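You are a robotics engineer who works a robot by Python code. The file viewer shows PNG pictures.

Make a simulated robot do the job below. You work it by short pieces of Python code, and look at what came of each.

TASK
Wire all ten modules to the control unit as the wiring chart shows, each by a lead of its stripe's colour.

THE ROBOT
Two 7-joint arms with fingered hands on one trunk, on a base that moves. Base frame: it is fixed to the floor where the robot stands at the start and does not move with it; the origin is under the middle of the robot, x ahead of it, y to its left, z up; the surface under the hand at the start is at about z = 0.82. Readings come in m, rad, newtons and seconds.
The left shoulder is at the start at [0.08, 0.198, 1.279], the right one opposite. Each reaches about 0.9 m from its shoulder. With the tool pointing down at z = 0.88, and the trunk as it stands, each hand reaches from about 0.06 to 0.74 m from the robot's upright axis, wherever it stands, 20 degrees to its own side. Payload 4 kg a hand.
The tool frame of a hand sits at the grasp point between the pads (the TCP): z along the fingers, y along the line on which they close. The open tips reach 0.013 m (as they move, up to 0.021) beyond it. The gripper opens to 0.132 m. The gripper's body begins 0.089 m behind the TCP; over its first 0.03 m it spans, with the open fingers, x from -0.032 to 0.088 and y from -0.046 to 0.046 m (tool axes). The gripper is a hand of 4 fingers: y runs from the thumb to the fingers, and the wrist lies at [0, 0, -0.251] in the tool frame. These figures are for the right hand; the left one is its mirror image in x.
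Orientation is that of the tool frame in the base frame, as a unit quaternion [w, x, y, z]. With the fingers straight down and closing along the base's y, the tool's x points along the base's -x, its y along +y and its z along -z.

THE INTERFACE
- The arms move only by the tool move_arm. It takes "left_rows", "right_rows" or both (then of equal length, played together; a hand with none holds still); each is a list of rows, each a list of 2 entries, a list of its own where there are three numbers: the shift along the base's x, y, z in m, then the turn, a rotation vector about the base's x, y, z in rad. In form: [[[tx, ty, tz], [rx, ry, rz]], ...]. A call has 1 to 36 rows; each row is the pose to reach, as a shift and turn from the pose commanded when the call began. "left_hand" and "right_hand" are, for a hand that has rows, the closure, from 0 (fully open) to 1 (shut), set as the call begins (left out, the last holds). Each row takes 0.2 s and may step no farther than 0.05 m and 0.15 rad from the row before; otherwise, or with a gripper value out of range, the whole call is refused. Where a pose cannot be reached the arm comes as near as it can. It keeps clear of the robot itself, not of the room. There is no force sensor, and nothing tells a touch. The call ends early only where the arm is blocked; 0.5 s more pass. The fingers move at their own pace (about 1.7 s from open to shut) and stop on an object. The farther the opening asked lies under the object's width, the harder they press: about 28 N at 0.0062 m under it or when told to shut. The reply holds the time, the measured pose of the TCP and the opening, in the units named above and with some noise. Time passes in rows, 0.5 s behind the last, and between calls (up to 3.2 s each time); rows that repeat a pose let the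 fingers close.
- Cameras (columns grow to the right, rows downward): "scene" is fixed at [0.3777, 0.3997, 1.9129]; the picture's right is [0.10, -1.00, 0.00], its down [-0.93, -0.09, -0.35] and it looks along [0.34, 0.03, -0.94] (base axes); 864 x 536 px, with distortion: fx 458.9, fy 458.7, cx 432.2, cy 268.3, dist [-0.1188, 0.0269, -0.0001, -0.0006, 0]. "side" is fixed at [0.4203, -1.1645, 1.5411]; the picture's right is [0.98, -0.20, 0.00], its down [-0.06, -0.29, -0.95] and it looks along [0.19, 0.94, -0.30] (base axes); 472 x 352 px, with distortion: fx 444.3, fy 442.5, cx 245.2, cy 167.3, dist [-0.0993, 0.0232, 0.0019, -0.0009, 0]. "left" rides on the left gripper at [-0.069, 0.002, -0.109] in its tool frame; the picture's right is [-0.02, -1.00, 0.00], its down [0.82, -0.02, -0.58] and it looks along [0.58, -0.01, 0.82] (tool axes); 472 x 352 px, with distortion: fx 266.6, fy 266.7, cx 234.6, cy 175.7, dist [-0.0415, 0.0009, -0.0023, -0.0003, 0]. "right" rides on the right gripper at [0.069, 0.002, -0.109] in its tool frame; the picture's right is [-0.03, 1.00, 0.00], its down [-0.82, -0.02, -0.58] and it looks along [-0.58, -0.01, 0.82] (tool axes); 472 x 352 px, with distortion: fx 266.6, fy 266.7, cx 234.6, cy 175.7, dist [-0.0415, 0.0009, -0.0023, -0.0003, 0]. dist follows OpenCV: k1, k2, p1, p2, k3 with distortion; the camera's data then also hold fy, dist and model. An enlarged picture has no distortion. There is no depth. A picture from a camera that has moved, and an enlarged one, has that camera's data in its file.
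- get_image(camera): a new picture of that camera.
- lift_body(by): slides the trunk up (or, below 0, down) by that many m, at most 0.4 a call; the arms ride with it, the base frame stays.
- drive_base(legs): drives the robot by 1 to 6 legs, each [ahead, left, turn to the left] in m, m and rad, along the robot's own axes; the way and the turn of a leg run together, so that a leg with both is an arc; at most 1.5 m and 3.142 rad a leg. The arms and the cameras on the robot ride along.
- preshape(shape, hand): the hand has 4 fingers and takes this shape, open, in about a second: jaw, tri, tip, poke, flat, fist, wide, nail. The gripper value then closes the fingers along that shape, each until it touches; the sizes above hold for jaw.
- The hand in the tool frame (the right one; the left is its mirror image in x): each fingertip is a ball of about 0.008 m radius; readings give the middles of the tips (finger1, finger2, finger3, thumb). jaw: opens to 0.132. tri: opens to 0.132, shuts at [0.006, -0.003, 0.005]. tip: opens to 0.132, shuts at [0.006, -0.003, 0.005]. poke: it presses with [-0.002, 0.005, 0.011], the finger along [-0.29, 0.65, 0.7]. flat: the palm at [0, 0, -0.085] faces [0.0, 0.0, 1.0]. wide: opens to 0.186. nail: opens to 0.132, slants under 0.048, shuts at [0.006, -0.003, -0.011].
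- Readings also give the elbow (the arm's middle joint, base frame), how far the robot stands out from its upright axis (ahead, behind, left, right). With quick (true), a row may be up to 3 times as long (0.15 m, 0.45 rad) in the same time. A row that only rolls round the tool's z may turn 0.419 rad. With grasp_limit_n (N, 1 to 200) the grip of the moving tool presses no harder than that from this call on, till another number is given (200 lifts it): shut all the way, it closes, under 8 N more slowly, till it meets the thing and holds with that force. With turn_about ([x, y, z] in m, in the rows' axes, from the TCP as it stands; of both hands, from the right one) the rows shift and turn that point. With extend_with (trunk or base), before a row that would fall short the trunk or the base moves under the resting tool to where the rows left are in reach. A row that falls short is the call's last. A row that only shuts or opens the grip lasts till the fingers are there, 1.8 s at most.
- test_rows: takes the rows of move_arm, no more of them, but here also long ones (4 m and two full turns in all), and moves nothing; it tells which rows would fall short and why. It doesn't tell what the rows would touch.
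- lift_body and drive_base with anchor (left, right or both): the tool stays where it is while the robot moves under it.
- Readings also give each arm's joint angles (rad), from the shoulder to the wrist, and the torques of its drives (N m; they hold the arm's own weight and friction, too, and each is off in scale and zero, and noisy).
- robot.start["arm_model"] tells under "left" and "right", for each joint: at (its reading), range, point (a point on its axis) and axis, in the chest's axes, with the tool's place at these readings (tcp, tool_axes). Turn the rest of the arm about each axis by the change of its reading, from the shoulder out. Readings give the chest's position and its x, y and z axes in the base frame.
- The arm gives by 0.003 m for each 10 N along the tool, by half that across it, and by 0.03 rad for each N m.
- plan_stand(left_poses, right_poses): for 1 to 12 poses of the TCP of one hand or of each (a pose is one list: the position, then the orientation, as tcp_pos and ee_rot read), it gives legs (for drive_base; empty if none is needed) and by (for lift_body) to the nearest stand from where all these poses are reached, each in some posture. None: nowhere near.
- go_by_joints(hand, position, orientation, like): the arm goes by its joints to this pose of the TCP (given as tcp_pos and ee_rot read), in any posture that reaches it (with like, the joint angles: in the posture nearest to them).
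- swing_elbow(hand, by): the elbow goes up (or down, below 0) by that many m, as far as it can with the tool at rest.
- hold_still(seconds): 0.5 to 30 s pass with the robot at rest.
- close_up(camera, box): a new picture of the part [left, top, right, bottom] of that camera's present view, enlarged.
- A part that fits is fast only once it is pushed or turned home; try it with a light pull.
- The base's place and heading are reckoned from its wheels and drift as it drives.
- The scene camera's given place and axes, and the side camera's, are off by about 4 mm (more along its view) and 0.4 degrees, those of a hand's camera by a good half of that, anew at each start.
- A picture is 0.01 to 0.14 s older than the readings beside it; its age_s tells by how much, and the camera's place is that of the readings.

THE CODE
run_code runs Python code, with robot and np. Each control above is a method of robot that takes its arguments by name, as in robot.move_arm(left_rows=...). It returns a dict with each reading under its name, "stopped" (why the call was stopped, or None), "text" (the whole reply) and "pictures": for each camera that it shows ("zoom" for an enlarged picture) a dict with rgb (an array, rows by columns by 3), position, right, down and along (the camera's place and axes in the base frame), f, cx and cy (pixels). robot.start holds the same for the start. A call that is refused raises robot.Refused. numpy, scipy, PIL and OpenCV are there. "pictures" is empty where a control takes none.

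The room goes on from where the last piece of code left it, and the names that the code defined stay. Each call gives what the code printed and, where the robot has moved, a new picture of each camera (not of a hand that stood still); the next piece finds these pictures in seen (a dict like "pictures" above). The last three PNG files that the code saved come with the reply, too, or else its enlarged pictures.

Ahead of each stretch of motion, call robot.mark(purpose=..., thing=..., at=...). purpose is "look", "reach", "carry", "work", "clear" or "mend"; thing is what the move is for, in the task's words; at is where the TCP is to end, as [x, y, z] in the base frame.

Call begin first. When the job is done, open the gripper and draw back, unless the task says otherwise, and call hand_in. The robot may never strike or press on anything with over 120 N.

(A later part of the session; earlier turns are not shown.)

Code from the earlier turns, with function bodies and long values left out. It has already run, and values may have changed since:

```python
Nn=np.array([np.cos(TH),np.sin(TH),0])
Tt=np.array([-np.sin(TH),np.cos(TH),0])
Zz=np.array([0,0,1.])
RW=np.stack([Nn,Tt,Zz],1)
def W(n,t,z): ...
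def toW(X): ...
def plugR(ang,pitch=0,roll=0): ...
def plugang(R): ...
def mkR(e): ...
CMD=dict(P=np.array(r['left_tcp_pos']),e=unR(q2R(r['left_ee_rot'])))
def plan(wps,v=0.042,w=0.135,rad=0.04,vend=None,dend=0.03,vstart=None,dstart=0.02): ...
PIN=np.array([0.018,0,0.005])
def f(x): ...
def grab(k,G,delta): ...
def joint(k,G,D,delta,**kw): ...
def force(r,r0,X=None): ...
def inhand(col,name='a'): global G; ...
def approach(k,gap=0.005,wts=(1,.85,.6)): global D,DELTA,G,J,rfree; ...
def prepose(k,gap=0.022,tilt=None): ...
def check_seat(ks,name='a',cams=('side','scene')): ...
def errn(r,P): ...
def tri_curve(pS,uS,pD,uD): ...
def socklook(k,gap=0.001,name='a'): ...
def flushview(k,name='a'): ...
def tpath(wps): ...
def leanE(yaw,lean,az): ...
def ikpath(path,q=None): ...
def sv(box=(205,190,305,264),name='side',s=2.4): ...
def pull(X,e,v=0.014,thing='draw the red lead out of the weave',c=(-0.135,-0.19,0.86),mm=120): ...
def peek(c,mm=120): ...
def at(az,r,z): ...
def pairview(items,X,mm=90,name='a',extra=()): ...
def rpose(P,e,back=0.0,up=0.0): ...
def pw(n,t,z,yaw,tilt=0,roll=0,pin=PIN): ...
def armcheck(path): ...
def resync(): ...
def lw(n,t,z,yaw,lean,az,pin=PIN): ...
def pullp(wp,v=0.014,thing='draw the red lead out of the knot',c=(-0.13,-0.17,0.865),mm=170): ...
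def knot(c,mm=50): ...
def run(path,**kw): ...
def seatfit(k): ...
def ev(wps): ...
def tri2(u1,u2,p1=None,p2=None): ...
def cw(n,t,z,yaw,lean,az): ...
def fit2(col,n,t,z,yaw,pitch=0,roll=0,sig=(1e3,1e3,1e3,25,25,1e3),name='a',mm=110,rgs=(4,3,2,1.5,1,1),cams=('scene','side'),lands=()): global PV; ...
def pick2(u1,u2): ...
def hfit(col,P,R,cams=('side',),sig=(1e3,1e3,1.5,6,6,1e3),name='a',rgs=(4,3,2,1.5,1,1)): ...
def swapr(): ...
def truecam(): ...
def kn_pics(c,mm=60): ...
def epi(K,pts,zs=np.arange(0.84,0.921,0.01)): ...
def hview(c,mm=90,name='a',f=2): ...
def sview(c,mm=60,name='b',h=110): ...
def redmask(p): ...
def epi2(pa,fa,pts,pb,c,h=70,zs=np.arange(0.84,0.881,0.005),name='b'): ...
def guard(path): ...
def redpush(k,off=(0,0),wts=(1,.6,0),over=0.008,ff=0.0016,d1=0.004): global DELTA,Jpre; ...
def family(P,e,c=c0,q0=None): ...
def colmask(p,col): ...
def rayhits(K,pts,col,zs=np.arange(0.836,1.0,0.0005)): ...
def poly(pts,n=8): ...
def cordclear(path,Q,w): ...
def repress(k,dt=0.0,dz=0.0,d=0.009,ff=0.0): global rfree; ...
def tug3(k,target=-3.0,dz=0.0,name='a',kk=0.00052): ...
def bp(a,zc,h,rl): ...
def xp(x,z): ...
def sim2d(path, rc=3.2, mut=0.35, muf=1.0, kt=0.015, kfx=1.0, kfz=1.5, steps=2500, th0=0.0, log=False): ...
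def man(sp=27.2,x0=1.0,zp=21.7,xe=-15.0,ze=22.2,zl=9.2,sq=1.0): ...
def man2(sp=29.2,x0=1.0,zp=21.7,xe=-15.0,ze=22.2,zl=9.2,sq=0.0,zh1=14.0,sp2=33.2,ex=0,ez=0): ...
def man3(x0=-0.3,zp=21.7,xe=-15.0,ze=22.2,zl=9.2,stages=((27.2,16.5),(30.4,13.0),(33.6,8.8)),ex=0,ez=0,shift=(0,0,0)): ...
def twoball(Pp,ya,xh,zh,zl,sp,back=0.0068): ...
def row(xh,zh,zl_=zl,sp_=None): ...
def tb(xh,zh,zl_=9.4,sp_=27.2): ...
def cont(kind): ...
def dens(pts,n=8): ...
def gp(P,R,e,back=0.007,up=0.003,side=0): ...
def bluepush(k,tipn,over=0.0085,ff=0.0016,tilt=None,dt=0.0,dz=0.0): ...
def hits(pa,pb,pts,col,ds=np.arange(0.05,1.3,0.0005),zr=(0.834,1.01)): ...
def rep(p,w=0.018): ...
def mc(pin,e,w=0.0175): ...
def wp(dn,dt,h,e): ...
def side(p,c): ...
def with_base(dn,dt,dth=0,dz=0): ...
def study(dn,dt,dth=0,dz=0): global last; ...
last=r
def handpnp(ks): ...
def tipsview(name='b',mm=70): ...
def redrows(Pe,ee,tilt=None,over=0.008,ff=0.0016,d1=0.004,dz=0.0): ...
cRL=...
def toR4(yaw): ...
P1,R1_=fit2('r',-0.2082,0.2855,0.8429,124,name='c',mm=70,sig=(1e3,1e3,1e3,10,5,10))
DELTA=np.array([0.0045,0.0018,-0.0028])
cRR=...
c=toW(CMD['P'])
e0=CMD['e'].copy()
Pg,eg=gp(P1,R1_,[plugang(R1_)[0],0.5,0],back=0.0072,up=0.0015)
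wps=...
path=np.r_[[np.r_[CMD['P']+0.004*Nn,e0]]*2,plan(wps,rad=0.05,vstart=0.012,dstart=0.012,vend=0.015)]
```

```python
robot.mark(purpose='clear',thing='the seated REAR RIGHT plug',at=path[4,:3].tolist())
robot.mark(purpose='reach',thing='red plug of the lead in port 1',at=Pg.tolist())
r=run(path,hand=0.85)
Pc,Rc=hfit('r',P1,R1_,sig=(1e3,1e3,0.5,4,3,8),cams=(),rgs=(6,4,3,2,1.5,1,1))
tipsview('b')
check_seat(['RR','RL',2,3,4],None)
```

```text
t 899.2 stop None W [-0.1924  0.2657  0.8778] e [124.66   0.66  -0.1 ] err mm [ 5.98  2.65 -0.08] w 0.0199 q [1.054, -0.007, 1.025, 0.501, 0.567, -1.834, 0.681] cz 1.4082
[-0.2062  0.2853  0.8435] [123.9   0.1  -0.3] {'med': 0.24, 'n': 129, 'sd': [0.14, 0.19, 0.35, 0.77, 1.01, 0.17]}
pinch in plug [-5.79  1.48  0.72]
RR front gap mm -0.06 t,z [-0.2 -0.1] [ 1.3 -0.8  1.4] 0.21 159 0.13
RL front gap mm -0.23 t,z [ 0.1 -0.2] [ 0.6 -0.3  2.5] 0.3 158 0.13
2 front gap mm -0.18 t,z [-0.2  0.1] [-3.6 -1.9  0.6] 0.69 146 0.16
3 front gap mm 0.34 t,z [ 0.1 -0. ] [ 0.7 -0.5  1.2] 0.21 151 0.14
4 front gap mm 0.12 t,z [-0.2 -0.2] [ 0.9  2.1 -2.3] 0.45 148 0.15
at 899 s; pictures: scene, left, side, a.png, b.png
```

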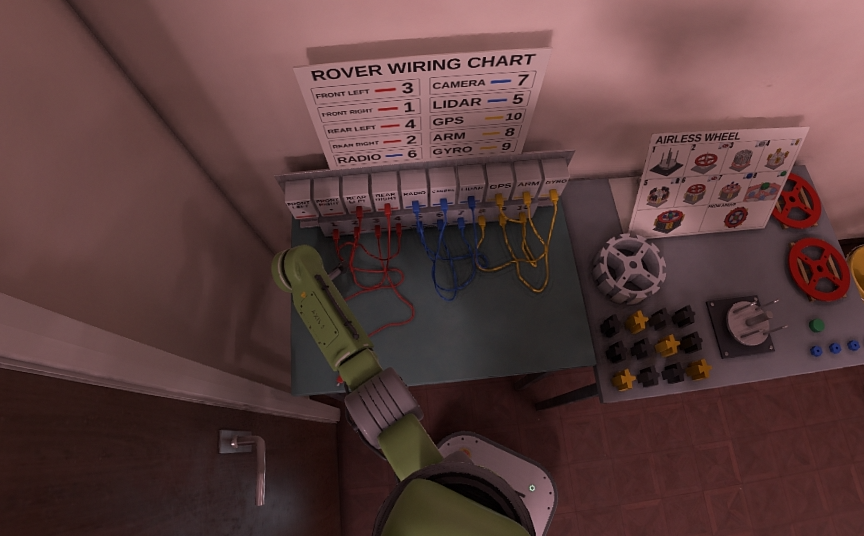

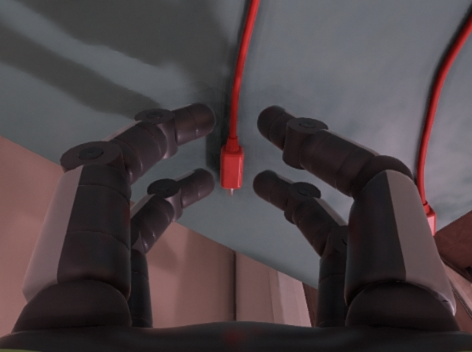

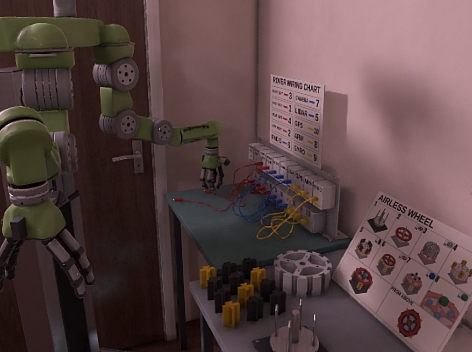

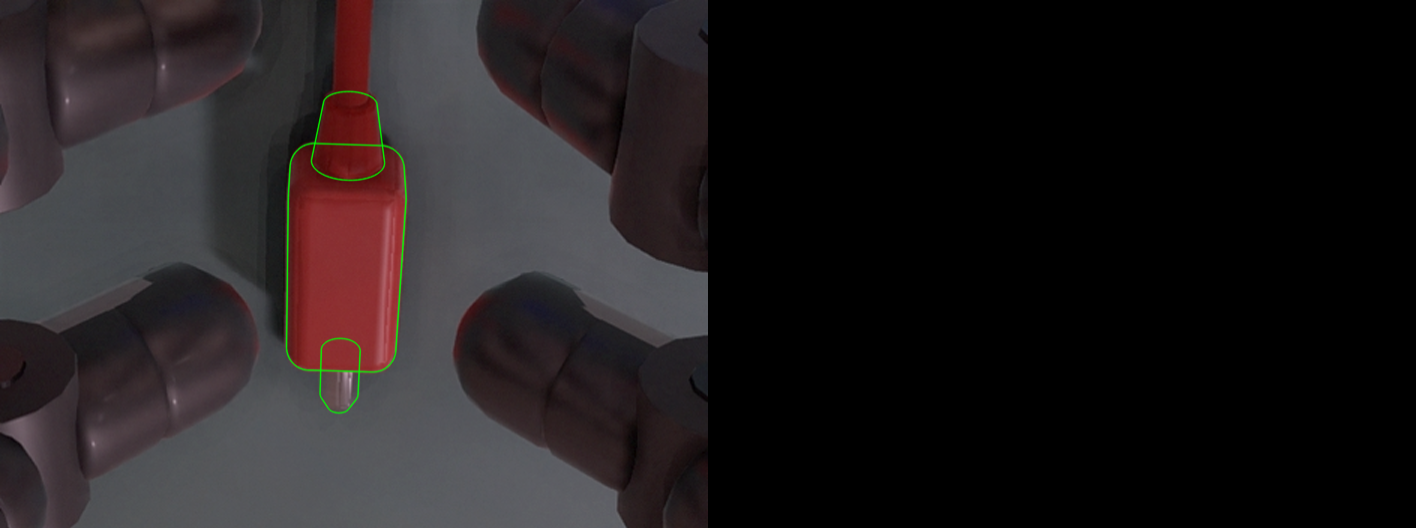

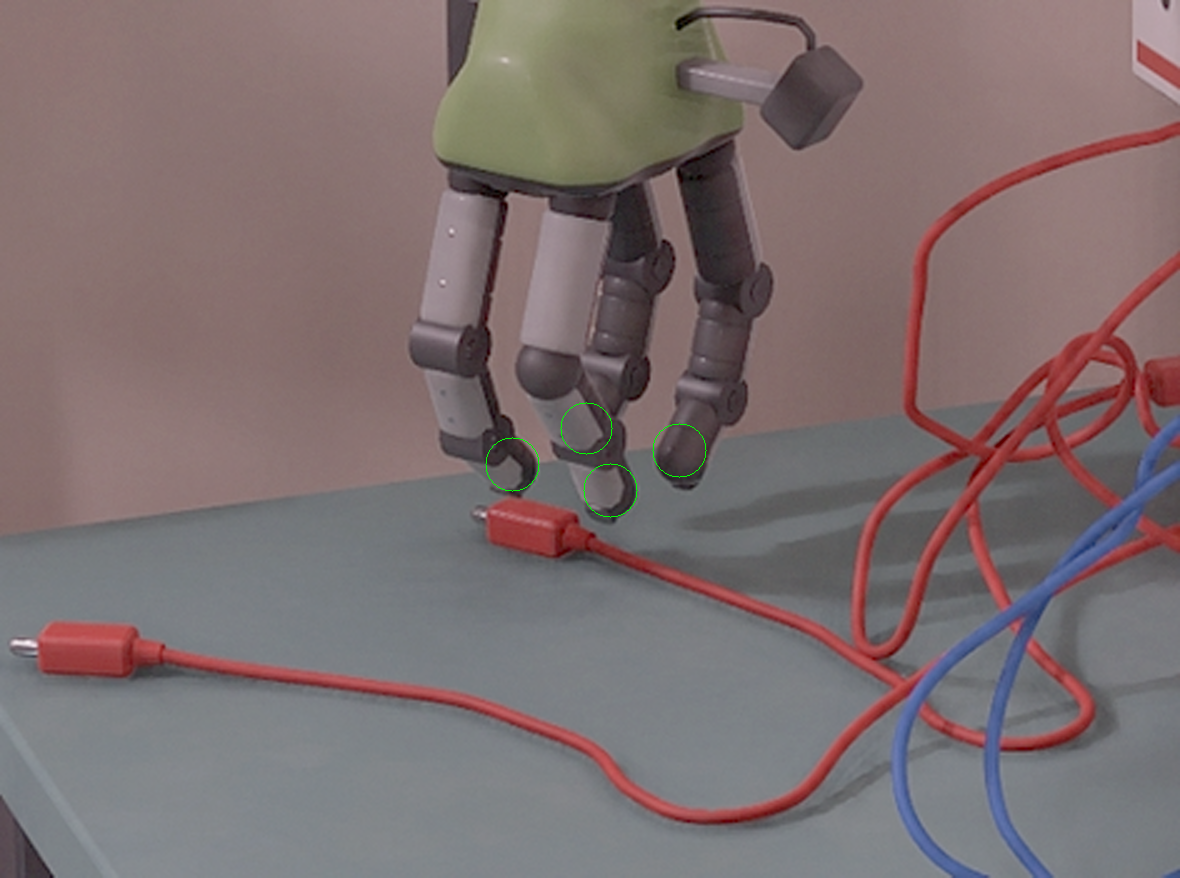

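```python
Ptrue=Pc+RW@DELTA
Pg,eg=gp(Ptrue,Rc,[123.5,0.5,0],back=0.0072,up=0.0015)
print(toW(Pg+RW@DELTA+mkR(eg)@PIN))
path=plan([(Pg+0.012*Zz,eg),(Pg,eg)],v=0.009,rad=0.01,vend=0.005,dend=0.006)
r0=last
r=run(path,hand=0.855);print(force(r,r0,CMD['P']))
Pc,Rc=hfit('r',Ptrue,Rc,sig=(1e3,1e3,0.7,6,3,8),cams=())
```

```text
[-0.2021  0.2793  0.845 ]
t 900.8 stop None W [-0.1902  0.2647  0.8556] e [123.69   0.6   -0.25] err mm [6.51 2.25 2.94] w 0.0201 q [1.051, 0.037, 0.941, 0.483, 0.531, -1.754, 0.63] cz 1.4083
(array([-1. , -0.6, -1. ]), 1.7)
[-0.2062  0.2856  0.8424] [123.6  -0.4  -0.2] {'med': 0.25, 'n': 125, 'sd': [0.17, 0.24, 0.37, 0.79, 0.85, 0.17]}
pinch in plug [-7.47 -0.    2.51]
at 901 s; pictures: scene, left, side, a.png
```

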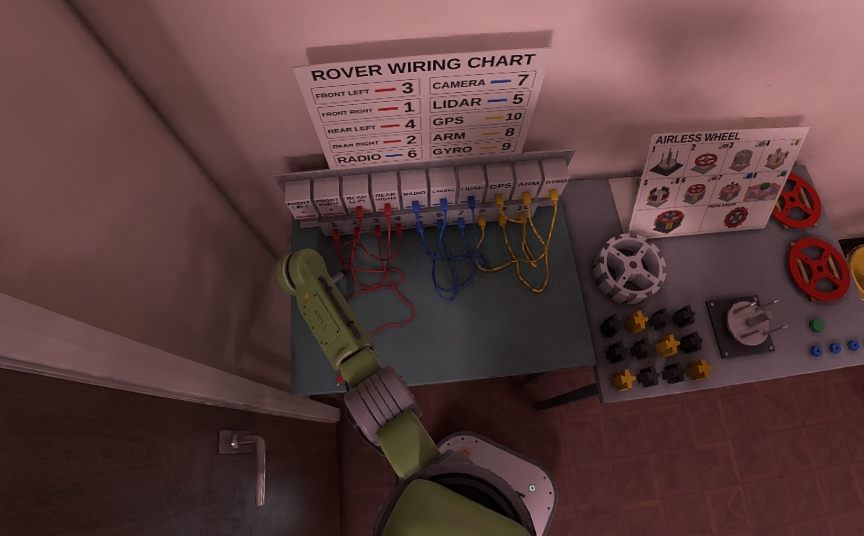

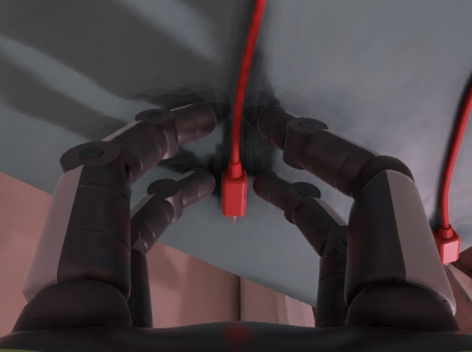

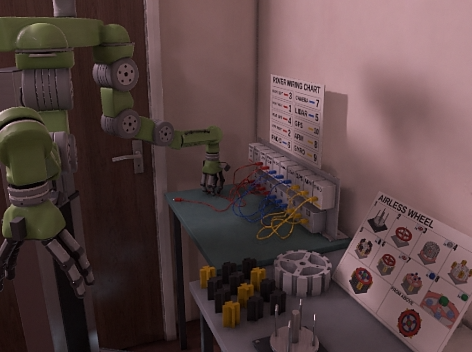

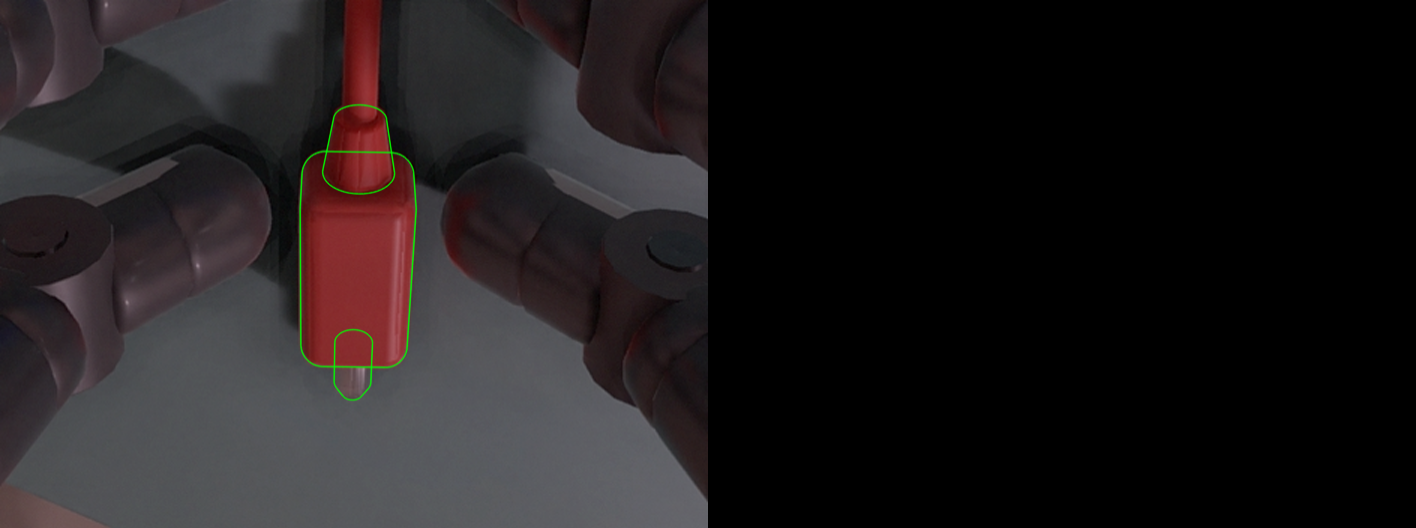

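```python
e=CMD['e'].copy();Pd=CMD['P'].copy()
G=((mkR(e).T@(Pc-Pd))*[1,0,1]-[0,0,0.0005],mkR(e).T@plugR(e[0],1,0))
robot.mark(purpose='carry',thing='red plug of the lead in port 1',at=(Pd+0.025*Zz).tolist())
rows=np.r_[np.tile(np.r_[Pd,e],(5,1)),[np.r_[Pd+0.025*u*Zz-0.003*u*Tt,e+[-4*u,0,0]] for u in (0.2,0.6,1)]]
r=run(rows,hand=0.985);inhand('r')
```

```text
t 903.0 stop None W [-0.1918  0.2609  0.8778] e [119.43   0.97  -0.19] err mm [4.83 1.4  0.14] w 0.0023 q [1.044, -0.012, 1.025, 0.51, 0.565, -1.836, 0.602] cz 1.4082
G [26.05  0.12  6.97] ypr [ 0.1  -2.06  0.33] {'med': 0.2, 'n': 72, 'sd': [0.22, 0.36, 0.53, 1.01, 1.0, 0.2]} [[-0.0179, 0.0041, 0.0037], [0.0186, 0.0122, 0.0048], [0.0187, -0.0112, 0.0046], [-0.0179, -0.0052, 0.0036]]
at 903 s; pictures: scene, left, side, a.png
```

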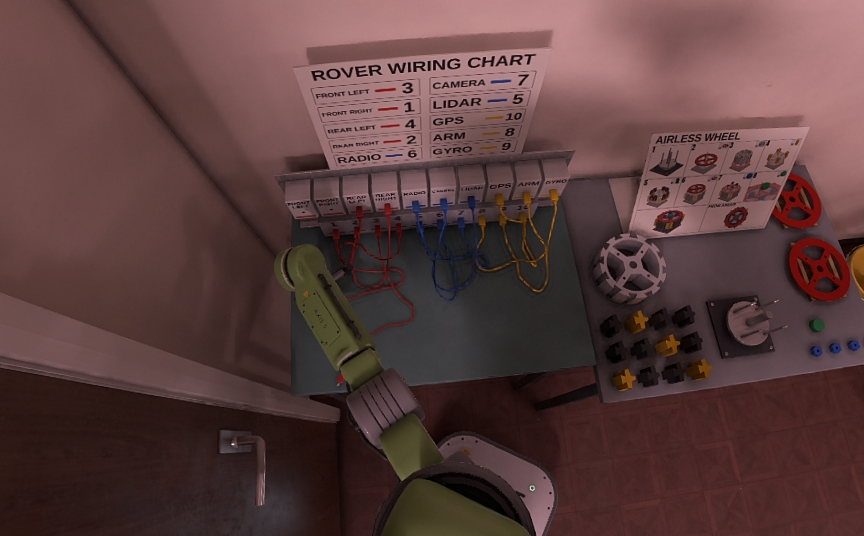

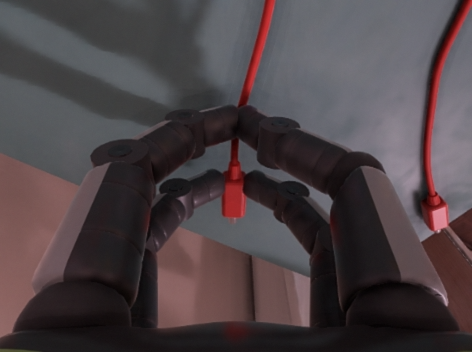

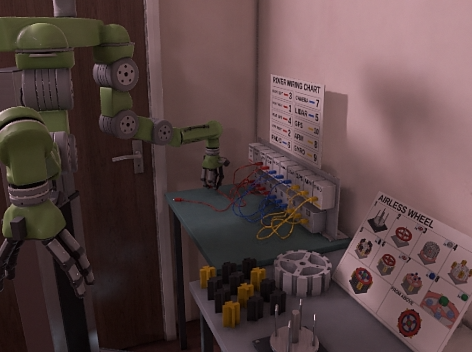

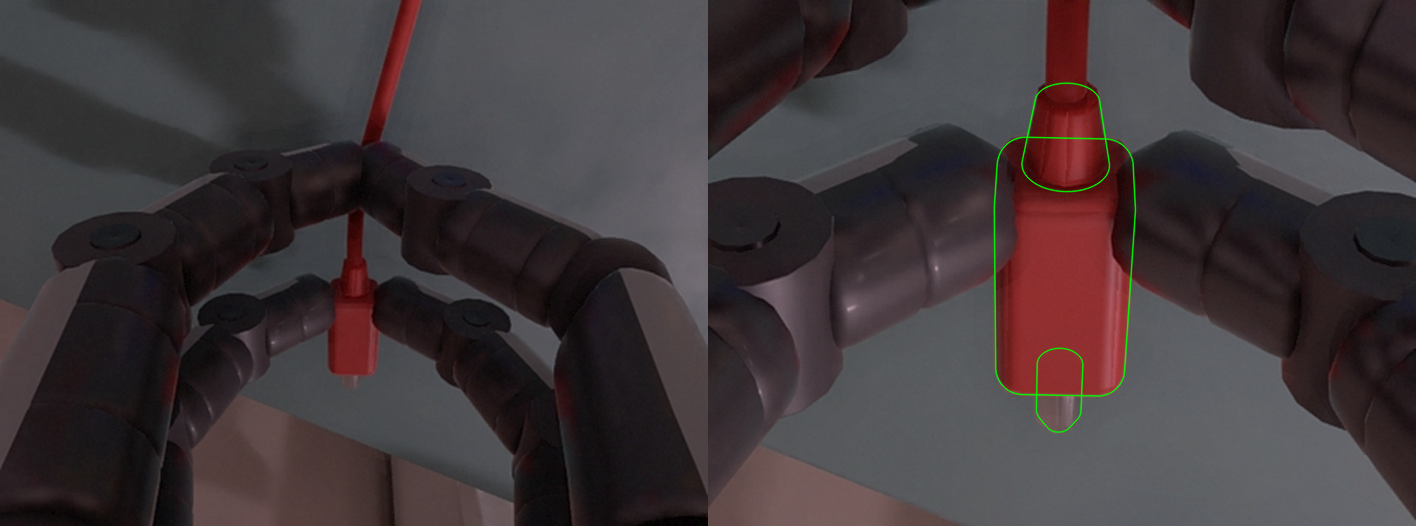

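```python
DELTA=np.array([0.0062,0.0016,-0.0033])
Pe,ee=prepose('FR',tilt=1.5);c=toW(Pe);print(c,ee)
via=[pw(-0.197,0.255,0.915,80,0,0),pw(-0.155,0.238,0.97,36,0,0)]
path=plan(via+[(W(c[0]-0.04,c[1],c[2]+0.004),ee),(Pe,ee)],vend=0.012,rad=0.05);print(len(path),guard(path),cordclear(path,cRR,0.013),cordclear(path,cRL,0.013))
robot.mark(purpose='carry',thing='red plug to module FRONT RIGHT',at=Pe.tolist())
rfree=run(path);print(rfree['left_fingertips']);D=grab('FR',G,DELTA);J=joint('FR',G,D,DELTA,gsig=(2,1,2,3,8,4))
sview((-0.13,0.16,0.90),220,'b',h=130)
```

```text
[-0.0773  0.2226  0.9962] [-0.1002  1.5    -0.3319]
22 (np.float64(0.05), 16, np.float64(-2.25), np.float64(-1.18), np.float64(0.58)) (np.float64(54.8), 4, [-0.135, 0.185, 0.872]) (np.float64(28.2), 21, [-0.048, 0.162, 0.98])
t 907.8 stop None W [-0.0702  0.2248  0.9968] e [-0.15  1.69 -0.4 ] err mm [7.13 2.16 0.59] w 0.0023 q [0.899, 0.454, 0.778, 0.503, 0.742, -2.112, -1.196] cz 1.4069
[[-0.0185, 0.0026, 0.0027], [0.0186, 0.0122, 0.0048], [0.0187, -0.0112, 0.0046], [-0.0179, -0.0052, 0.0036]]
tip-socket mm [-21.89   0.45  -0.64] sd [0.17 0.16 0.25] plug ypr [ 0.02 -0.74  0.1 ] sd(r,p,y) [1.2  0.53 0.22]
  delta [ 6.19  1.99 -3.82] drot [-0.05 -0.35  0.15] G [26.12  0.14  7.38] dG [ 0.07  0.01  0.42  0.15  0.03 -0.11] bias [-0.33  0.16 -0.09] res [(72, 0.33), (26, 0.19), (31, 0.32), (2, 0.13)]
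at 908 s; pictures: scene, left, side, a.png, b.png
```

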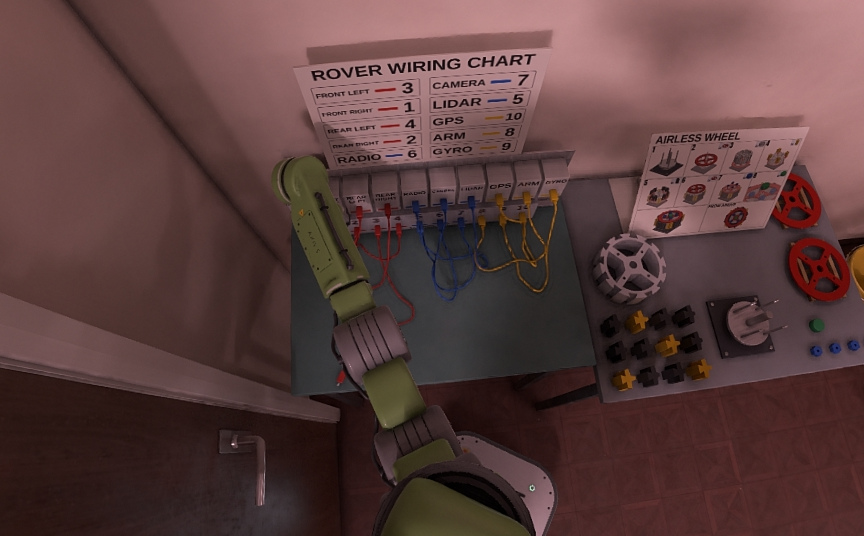

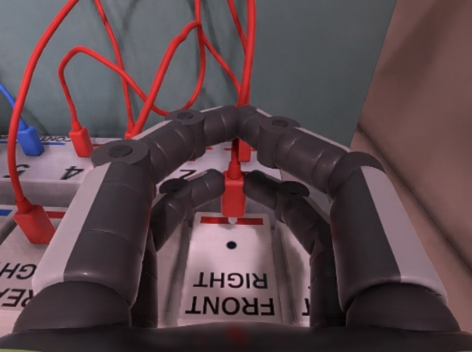

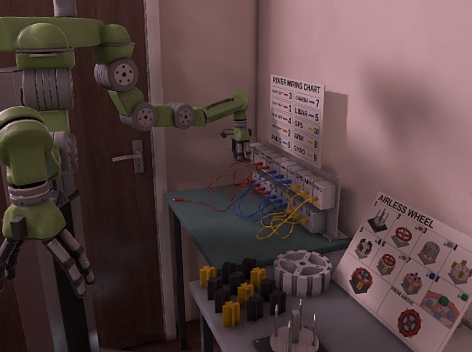

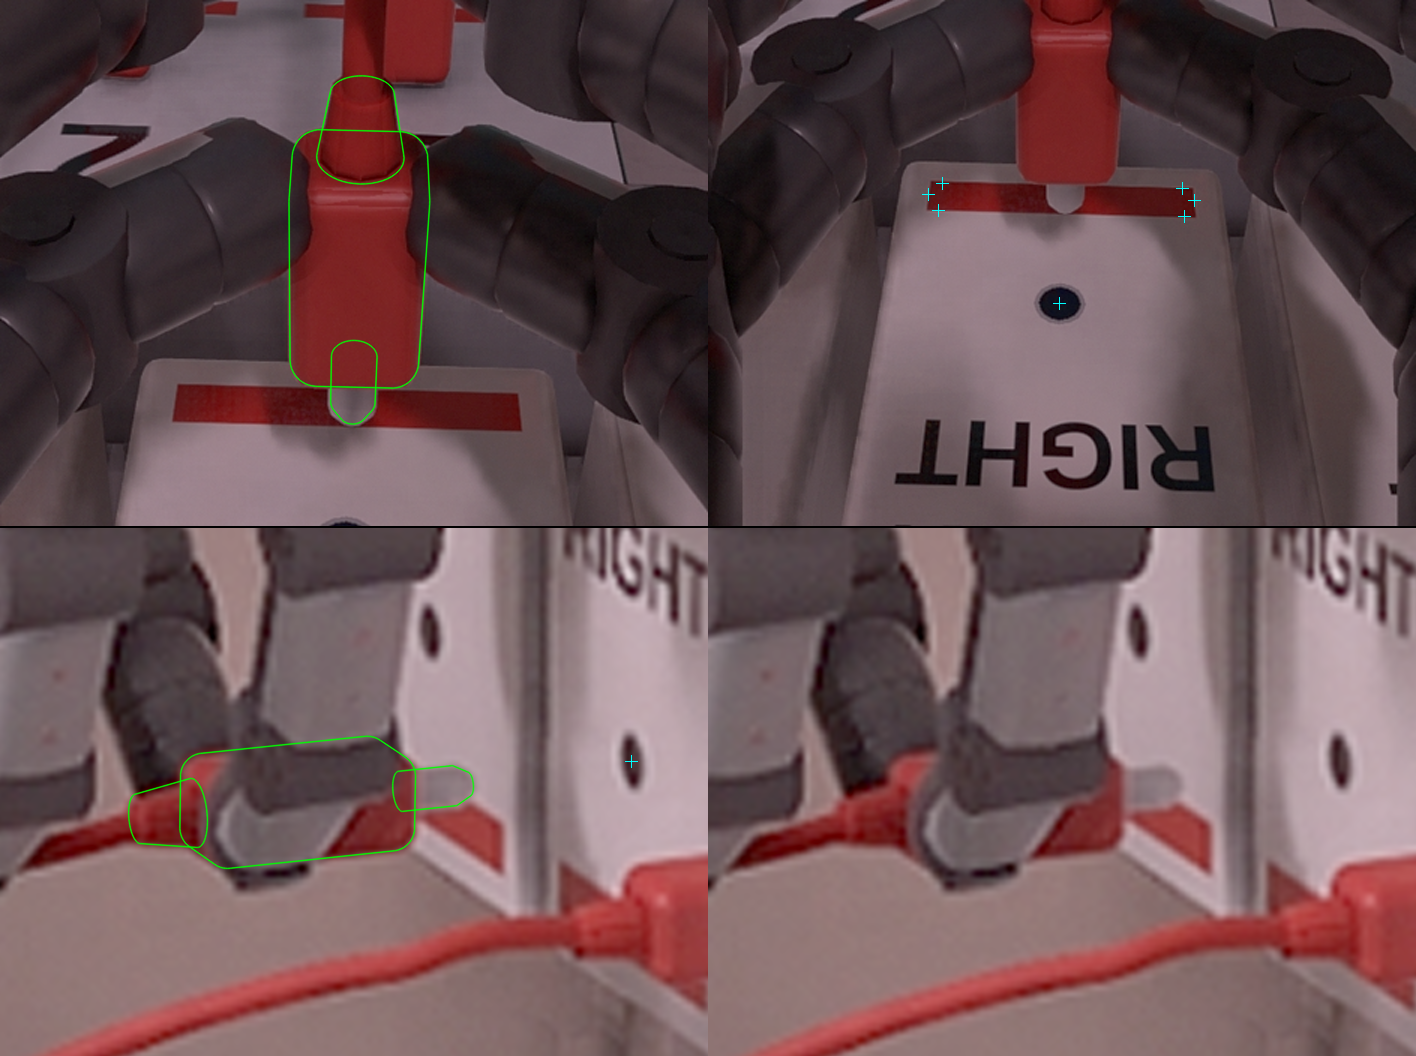

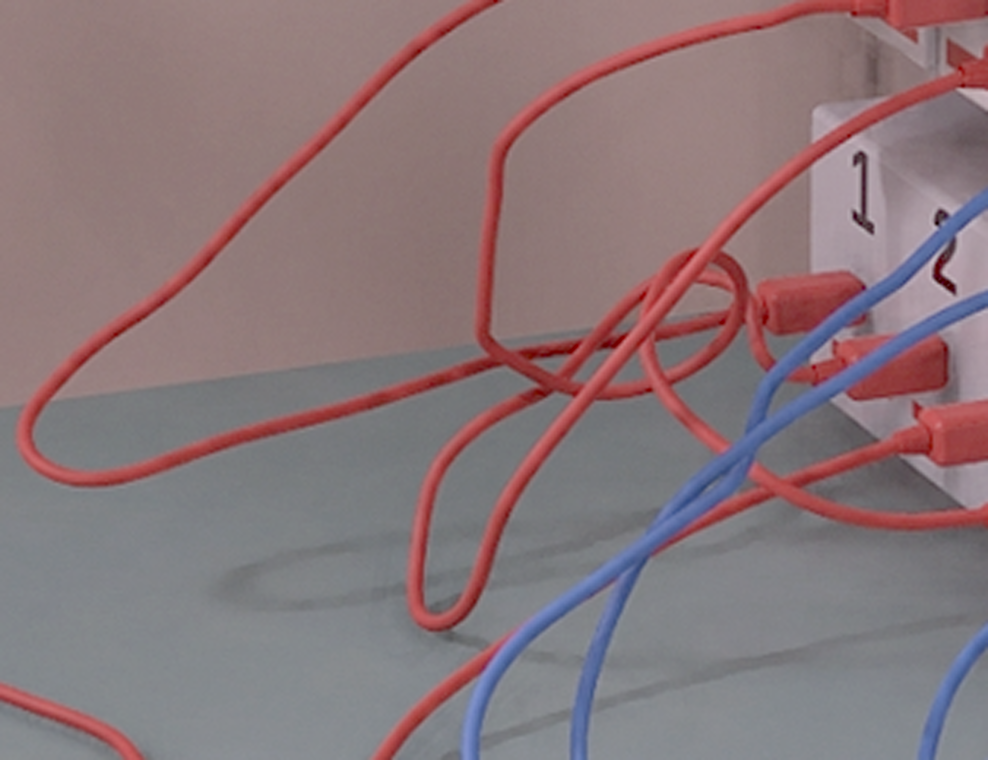

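```python
approach('FR',gap=0.005,wts=(1,.6,0))
```

```text
t 909.2 stop None W [-0.0532  0.223   0.9967] e [-0.03  2.27 -0.34] err mm [7.27 0.83 0.23] w 0.0023 q [0.888, 0.541, 0.698, 0.468, 0.716, -2.059, -1.213] cz 1.4069
socket not found
tip-socket mm [-4.54 -0.1   0.3 ] sd [0.22 0.45 0.31] plug ypr [-0.17  0.19  0.01] sd(r,p,y) [1.02 0.56 0.2 ]
  delta [ 6.48  2.02 -3.51] drot [-0.03 -0.15  0.04] G [26.31  0.15  7.5 ] dG [ 0.19  0.02  0.12 -0.11 -0.69 -0.06] bias [-0.64  0.33 -0.16] res [(73, 0.5), (26, 0.18), (4, 0.45)]
at 909 s; pictures: scene, left, side, a.png
```

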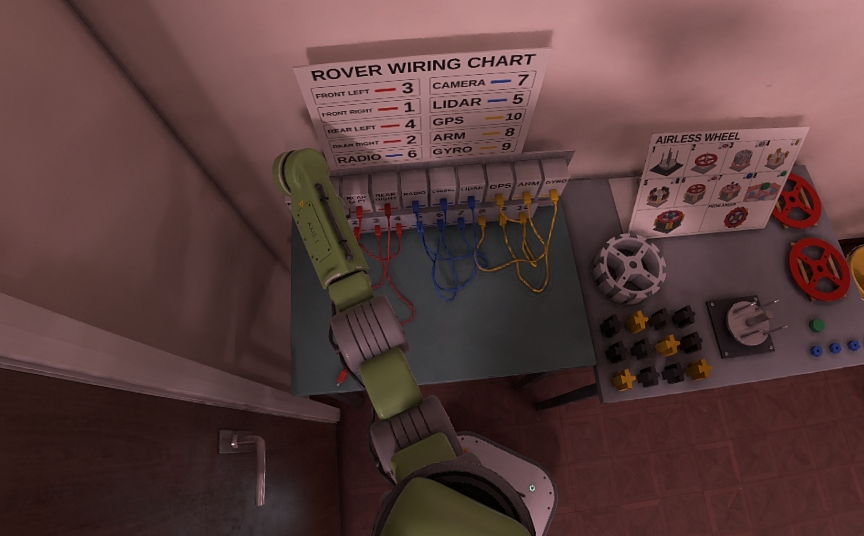

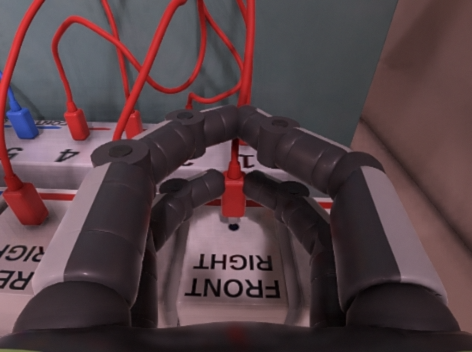

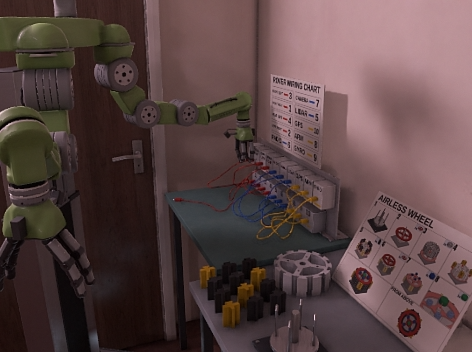

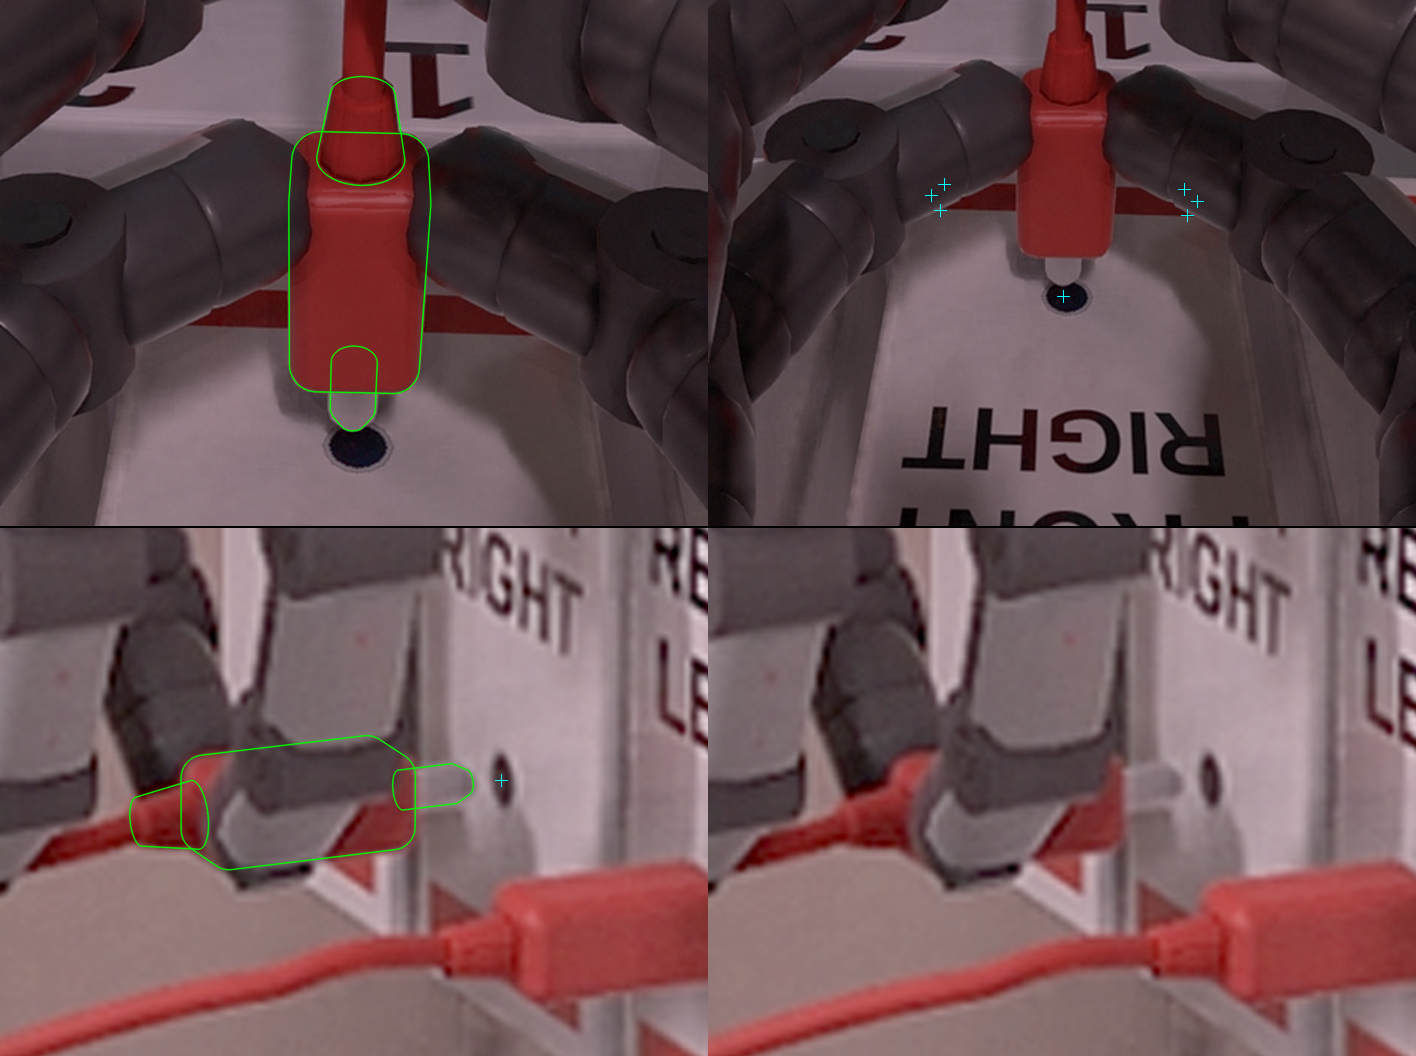

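```python
redpush('FR',off=(0.0005,0.0004),wts=(1,.3,0),over=0.0085,ff=0.0016)
check_seat(['FR'],None,cams=('side',))
```

```text
entered [ 3.8  0.1 -0.8]
t 911.6 stop None W [-0.0377  0.2258  0.996 ] e [-0.03  1.56 -0.5 ] err mm [ 0.46  3.12 -2.22] w 0.0023 q [0.878, 0.689, 0.56, 0.401, 0.674, -1.991, -1.243] cz 1.4078
push (array([14.1,  0.2,  2. ]), 3.6) [0.0026, 0.0122, -0.0112, -0.0052]
FR front gap mm -0.18 t,z [0. 0.] [-0.6 -1.1  0.2] 0.26 30 0.4
at 912 s; pictures: scene, left, side, a.png
```

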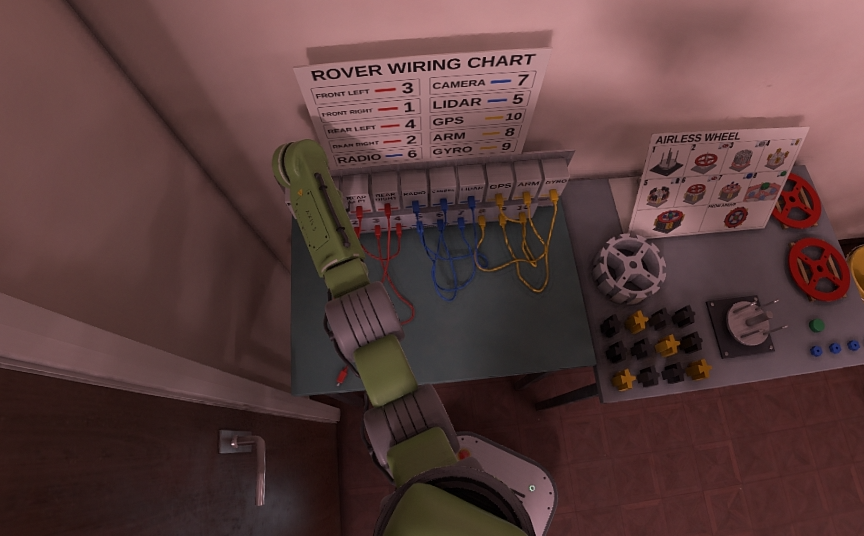

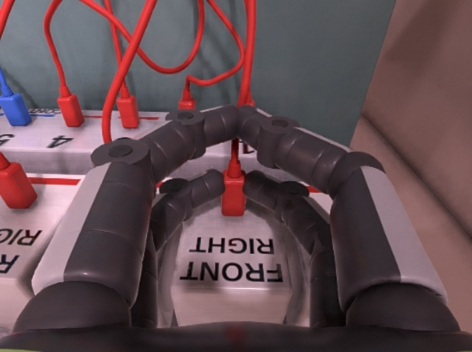

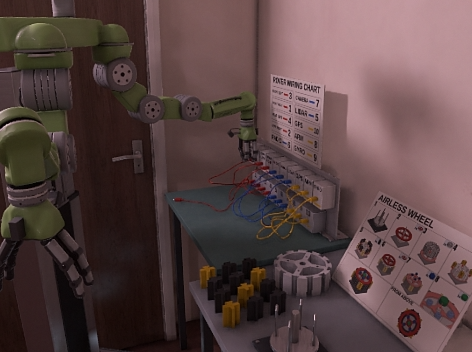

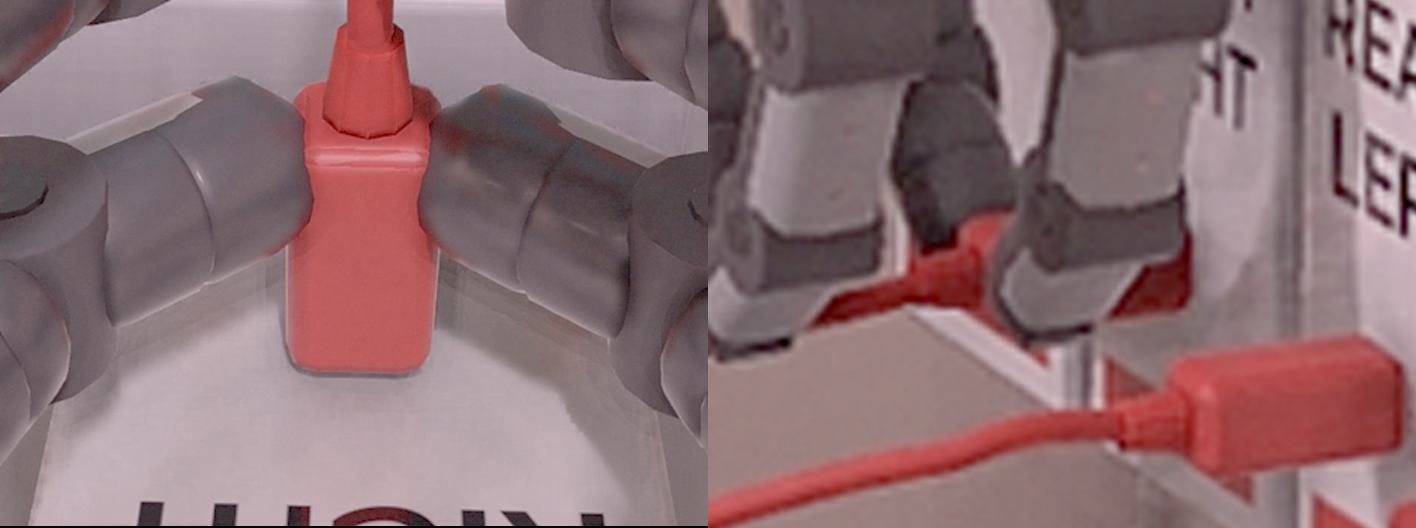

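```python
tug3('FR',dz=-0.0016,kk=0.00058)
check_seat(['FR',1],None,cams=('side',))
P2_,R2_=fit2('r',-0.3581,0.238,0.8436,150,name='c',mm=200,sig=(1e3,1e3,1e3,10,5,10))
sview((-0.17,0.19,0.90),260,'b',h=130)
```

```text
t 912.9 stop None W [-0.0395  0.2257  0.9967] e [-0.03  2.27 -0.34] err mm [8.63 3.06 0.08] w 0.0023 q [0.883, 0.627, 0.621, 0.429, 0.689, -2.012, -1.234] cz 1.408
pull 9.9 (array([-2.5, -0.6,  1.1]), 2.6)
FR front gap mm -0.3 t,z [0.  0.1] [-0.3 -1.   0.1] 0.13 28 0.36
1 front gap mm 0.32 t,z [0.1 0.2] [ 0.4  0.  -0.1] 0.23 46 0.44
[-0.3576  0.2382  0.8435] [150.5   0.4   1.4] {'med': 0.16, 'n': 159, 'sd': [0.1, 0.09, 0.17, 1.3, 0.91, 0.41]}
at 913 s; pictures: scene, side, a.png, c.png, b.png
```

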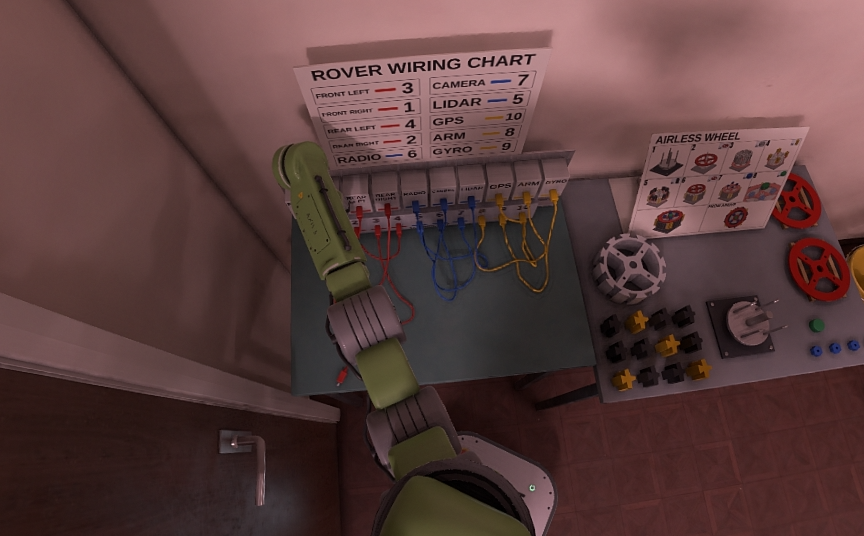

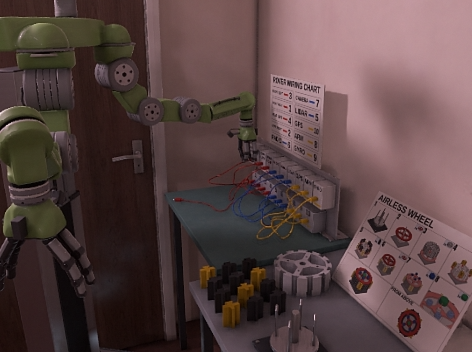

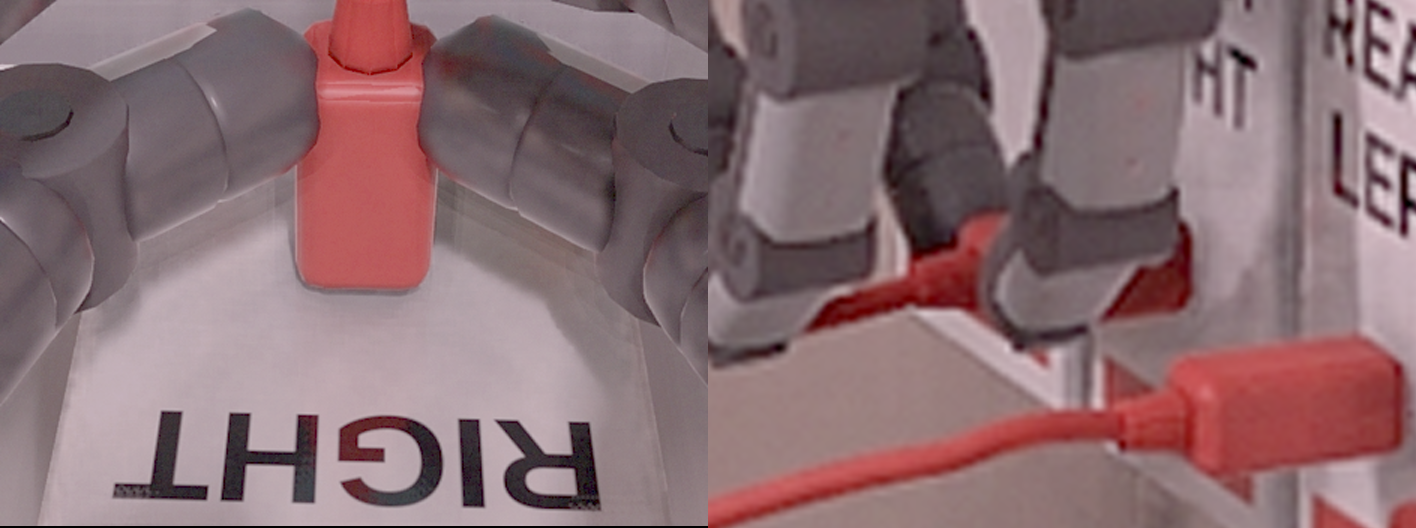

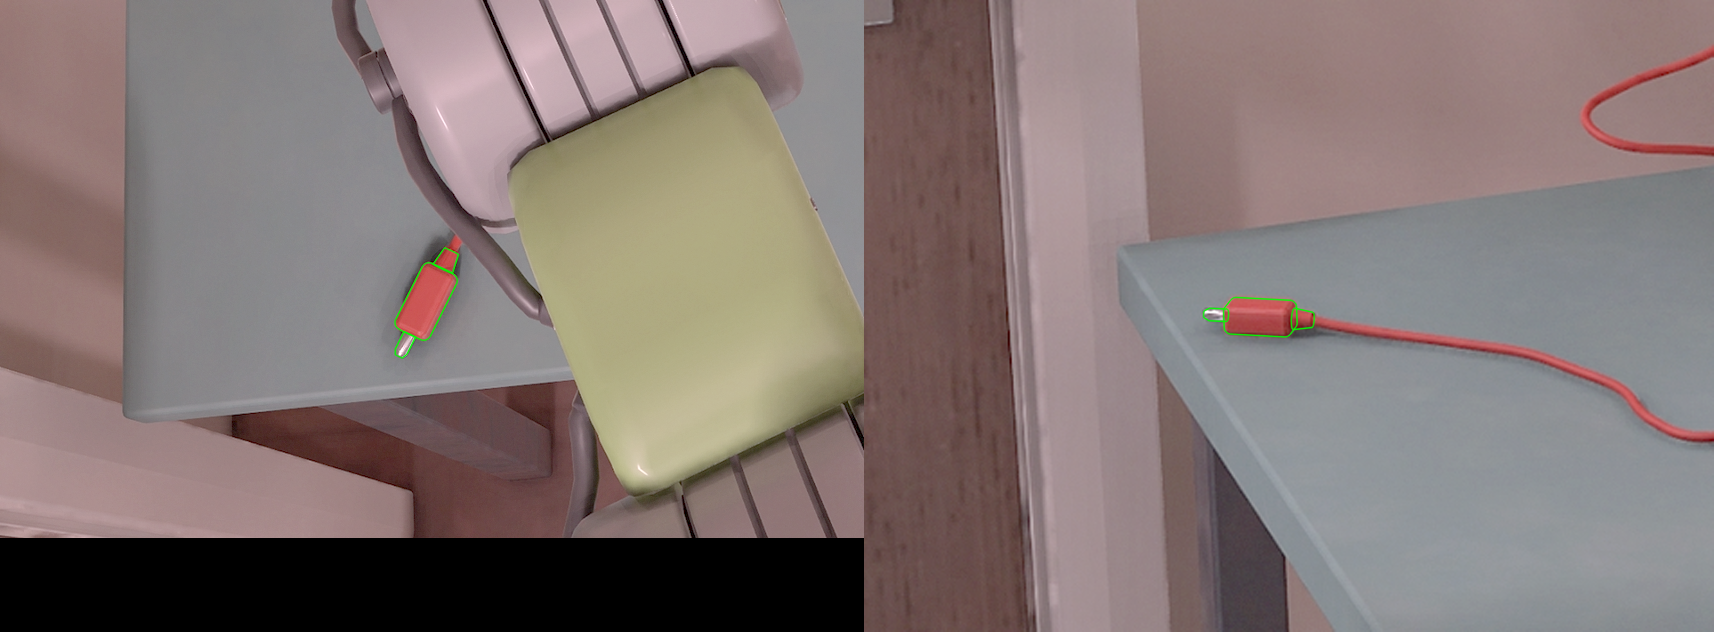

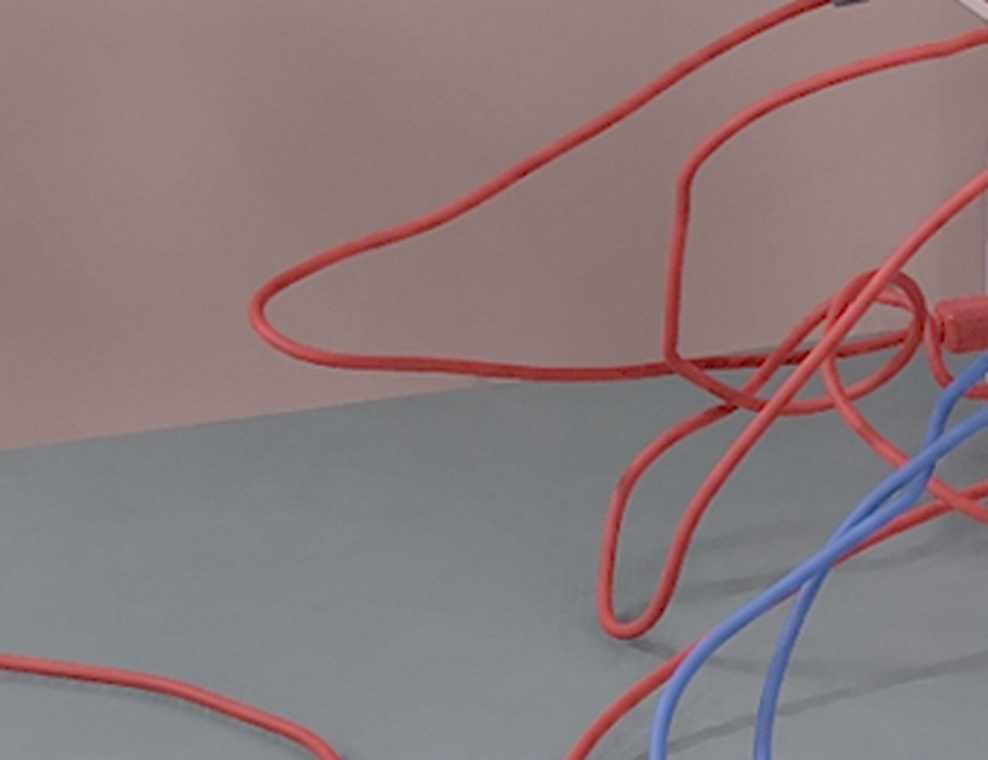

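```python
DELTA=np.array([0.0055,0.0018,-0.0028])
cFR=dens([(-0.036,0.224,0.985),(-0.08,0.222,0.975),(-0.13,0.222,0.955),(-0.17,0.222,0.938),(-0.21,0.222,0.928),(-0.238,0.222,0.915),(-0.22,0.226,0.90),(-0.15,0.23,0.888),(-0.04,0.234,0.881)])
c=toW(CMD['P']);e0=CMD['e'].copy()
Pg,eg=gp(P2_,R2_,[150.5,0.5,0],back=0.0072,up=0.0012)
wps=[(CMD['P']+0.004*Nn+0.016*Zz,e0),(W(c[0]-0.025,c[1]+0.003,c[2]+0.034),e0*[1,0.5,0.5]+[5,0,0]),(W(-0.25,0.24,0.995),np.array([100,0,0.])),(Pg+0.07*Zz,eg),(Pg+0.026*Zz,eg)]
path=np.r_[[np.r_[CMD['P']+0.004*Nn,e0]]*2,plan(wps,rad=0.05,vstart=0.012,dstart=0.012,vend=0.015)]
full=np.r_[path,[np.r_[Pg,eg]]]
print(len(path),guard(full),cordclear(path[4:],cRL,0.019),cordclear(full[5:],cFR,0.019))
```

```text
29 (np.float64(0.0353), 23, np.float64(-2.25), np.float64(-1.23), np.float64(1.04)) (np.float64(31.8), 0, [-0.036, 0.16, 0.985]) (np.float64(22.2), 0, [-0.036, 0.224, 0.985])
at 913 s; pictures: none, as the robot has not moved
```

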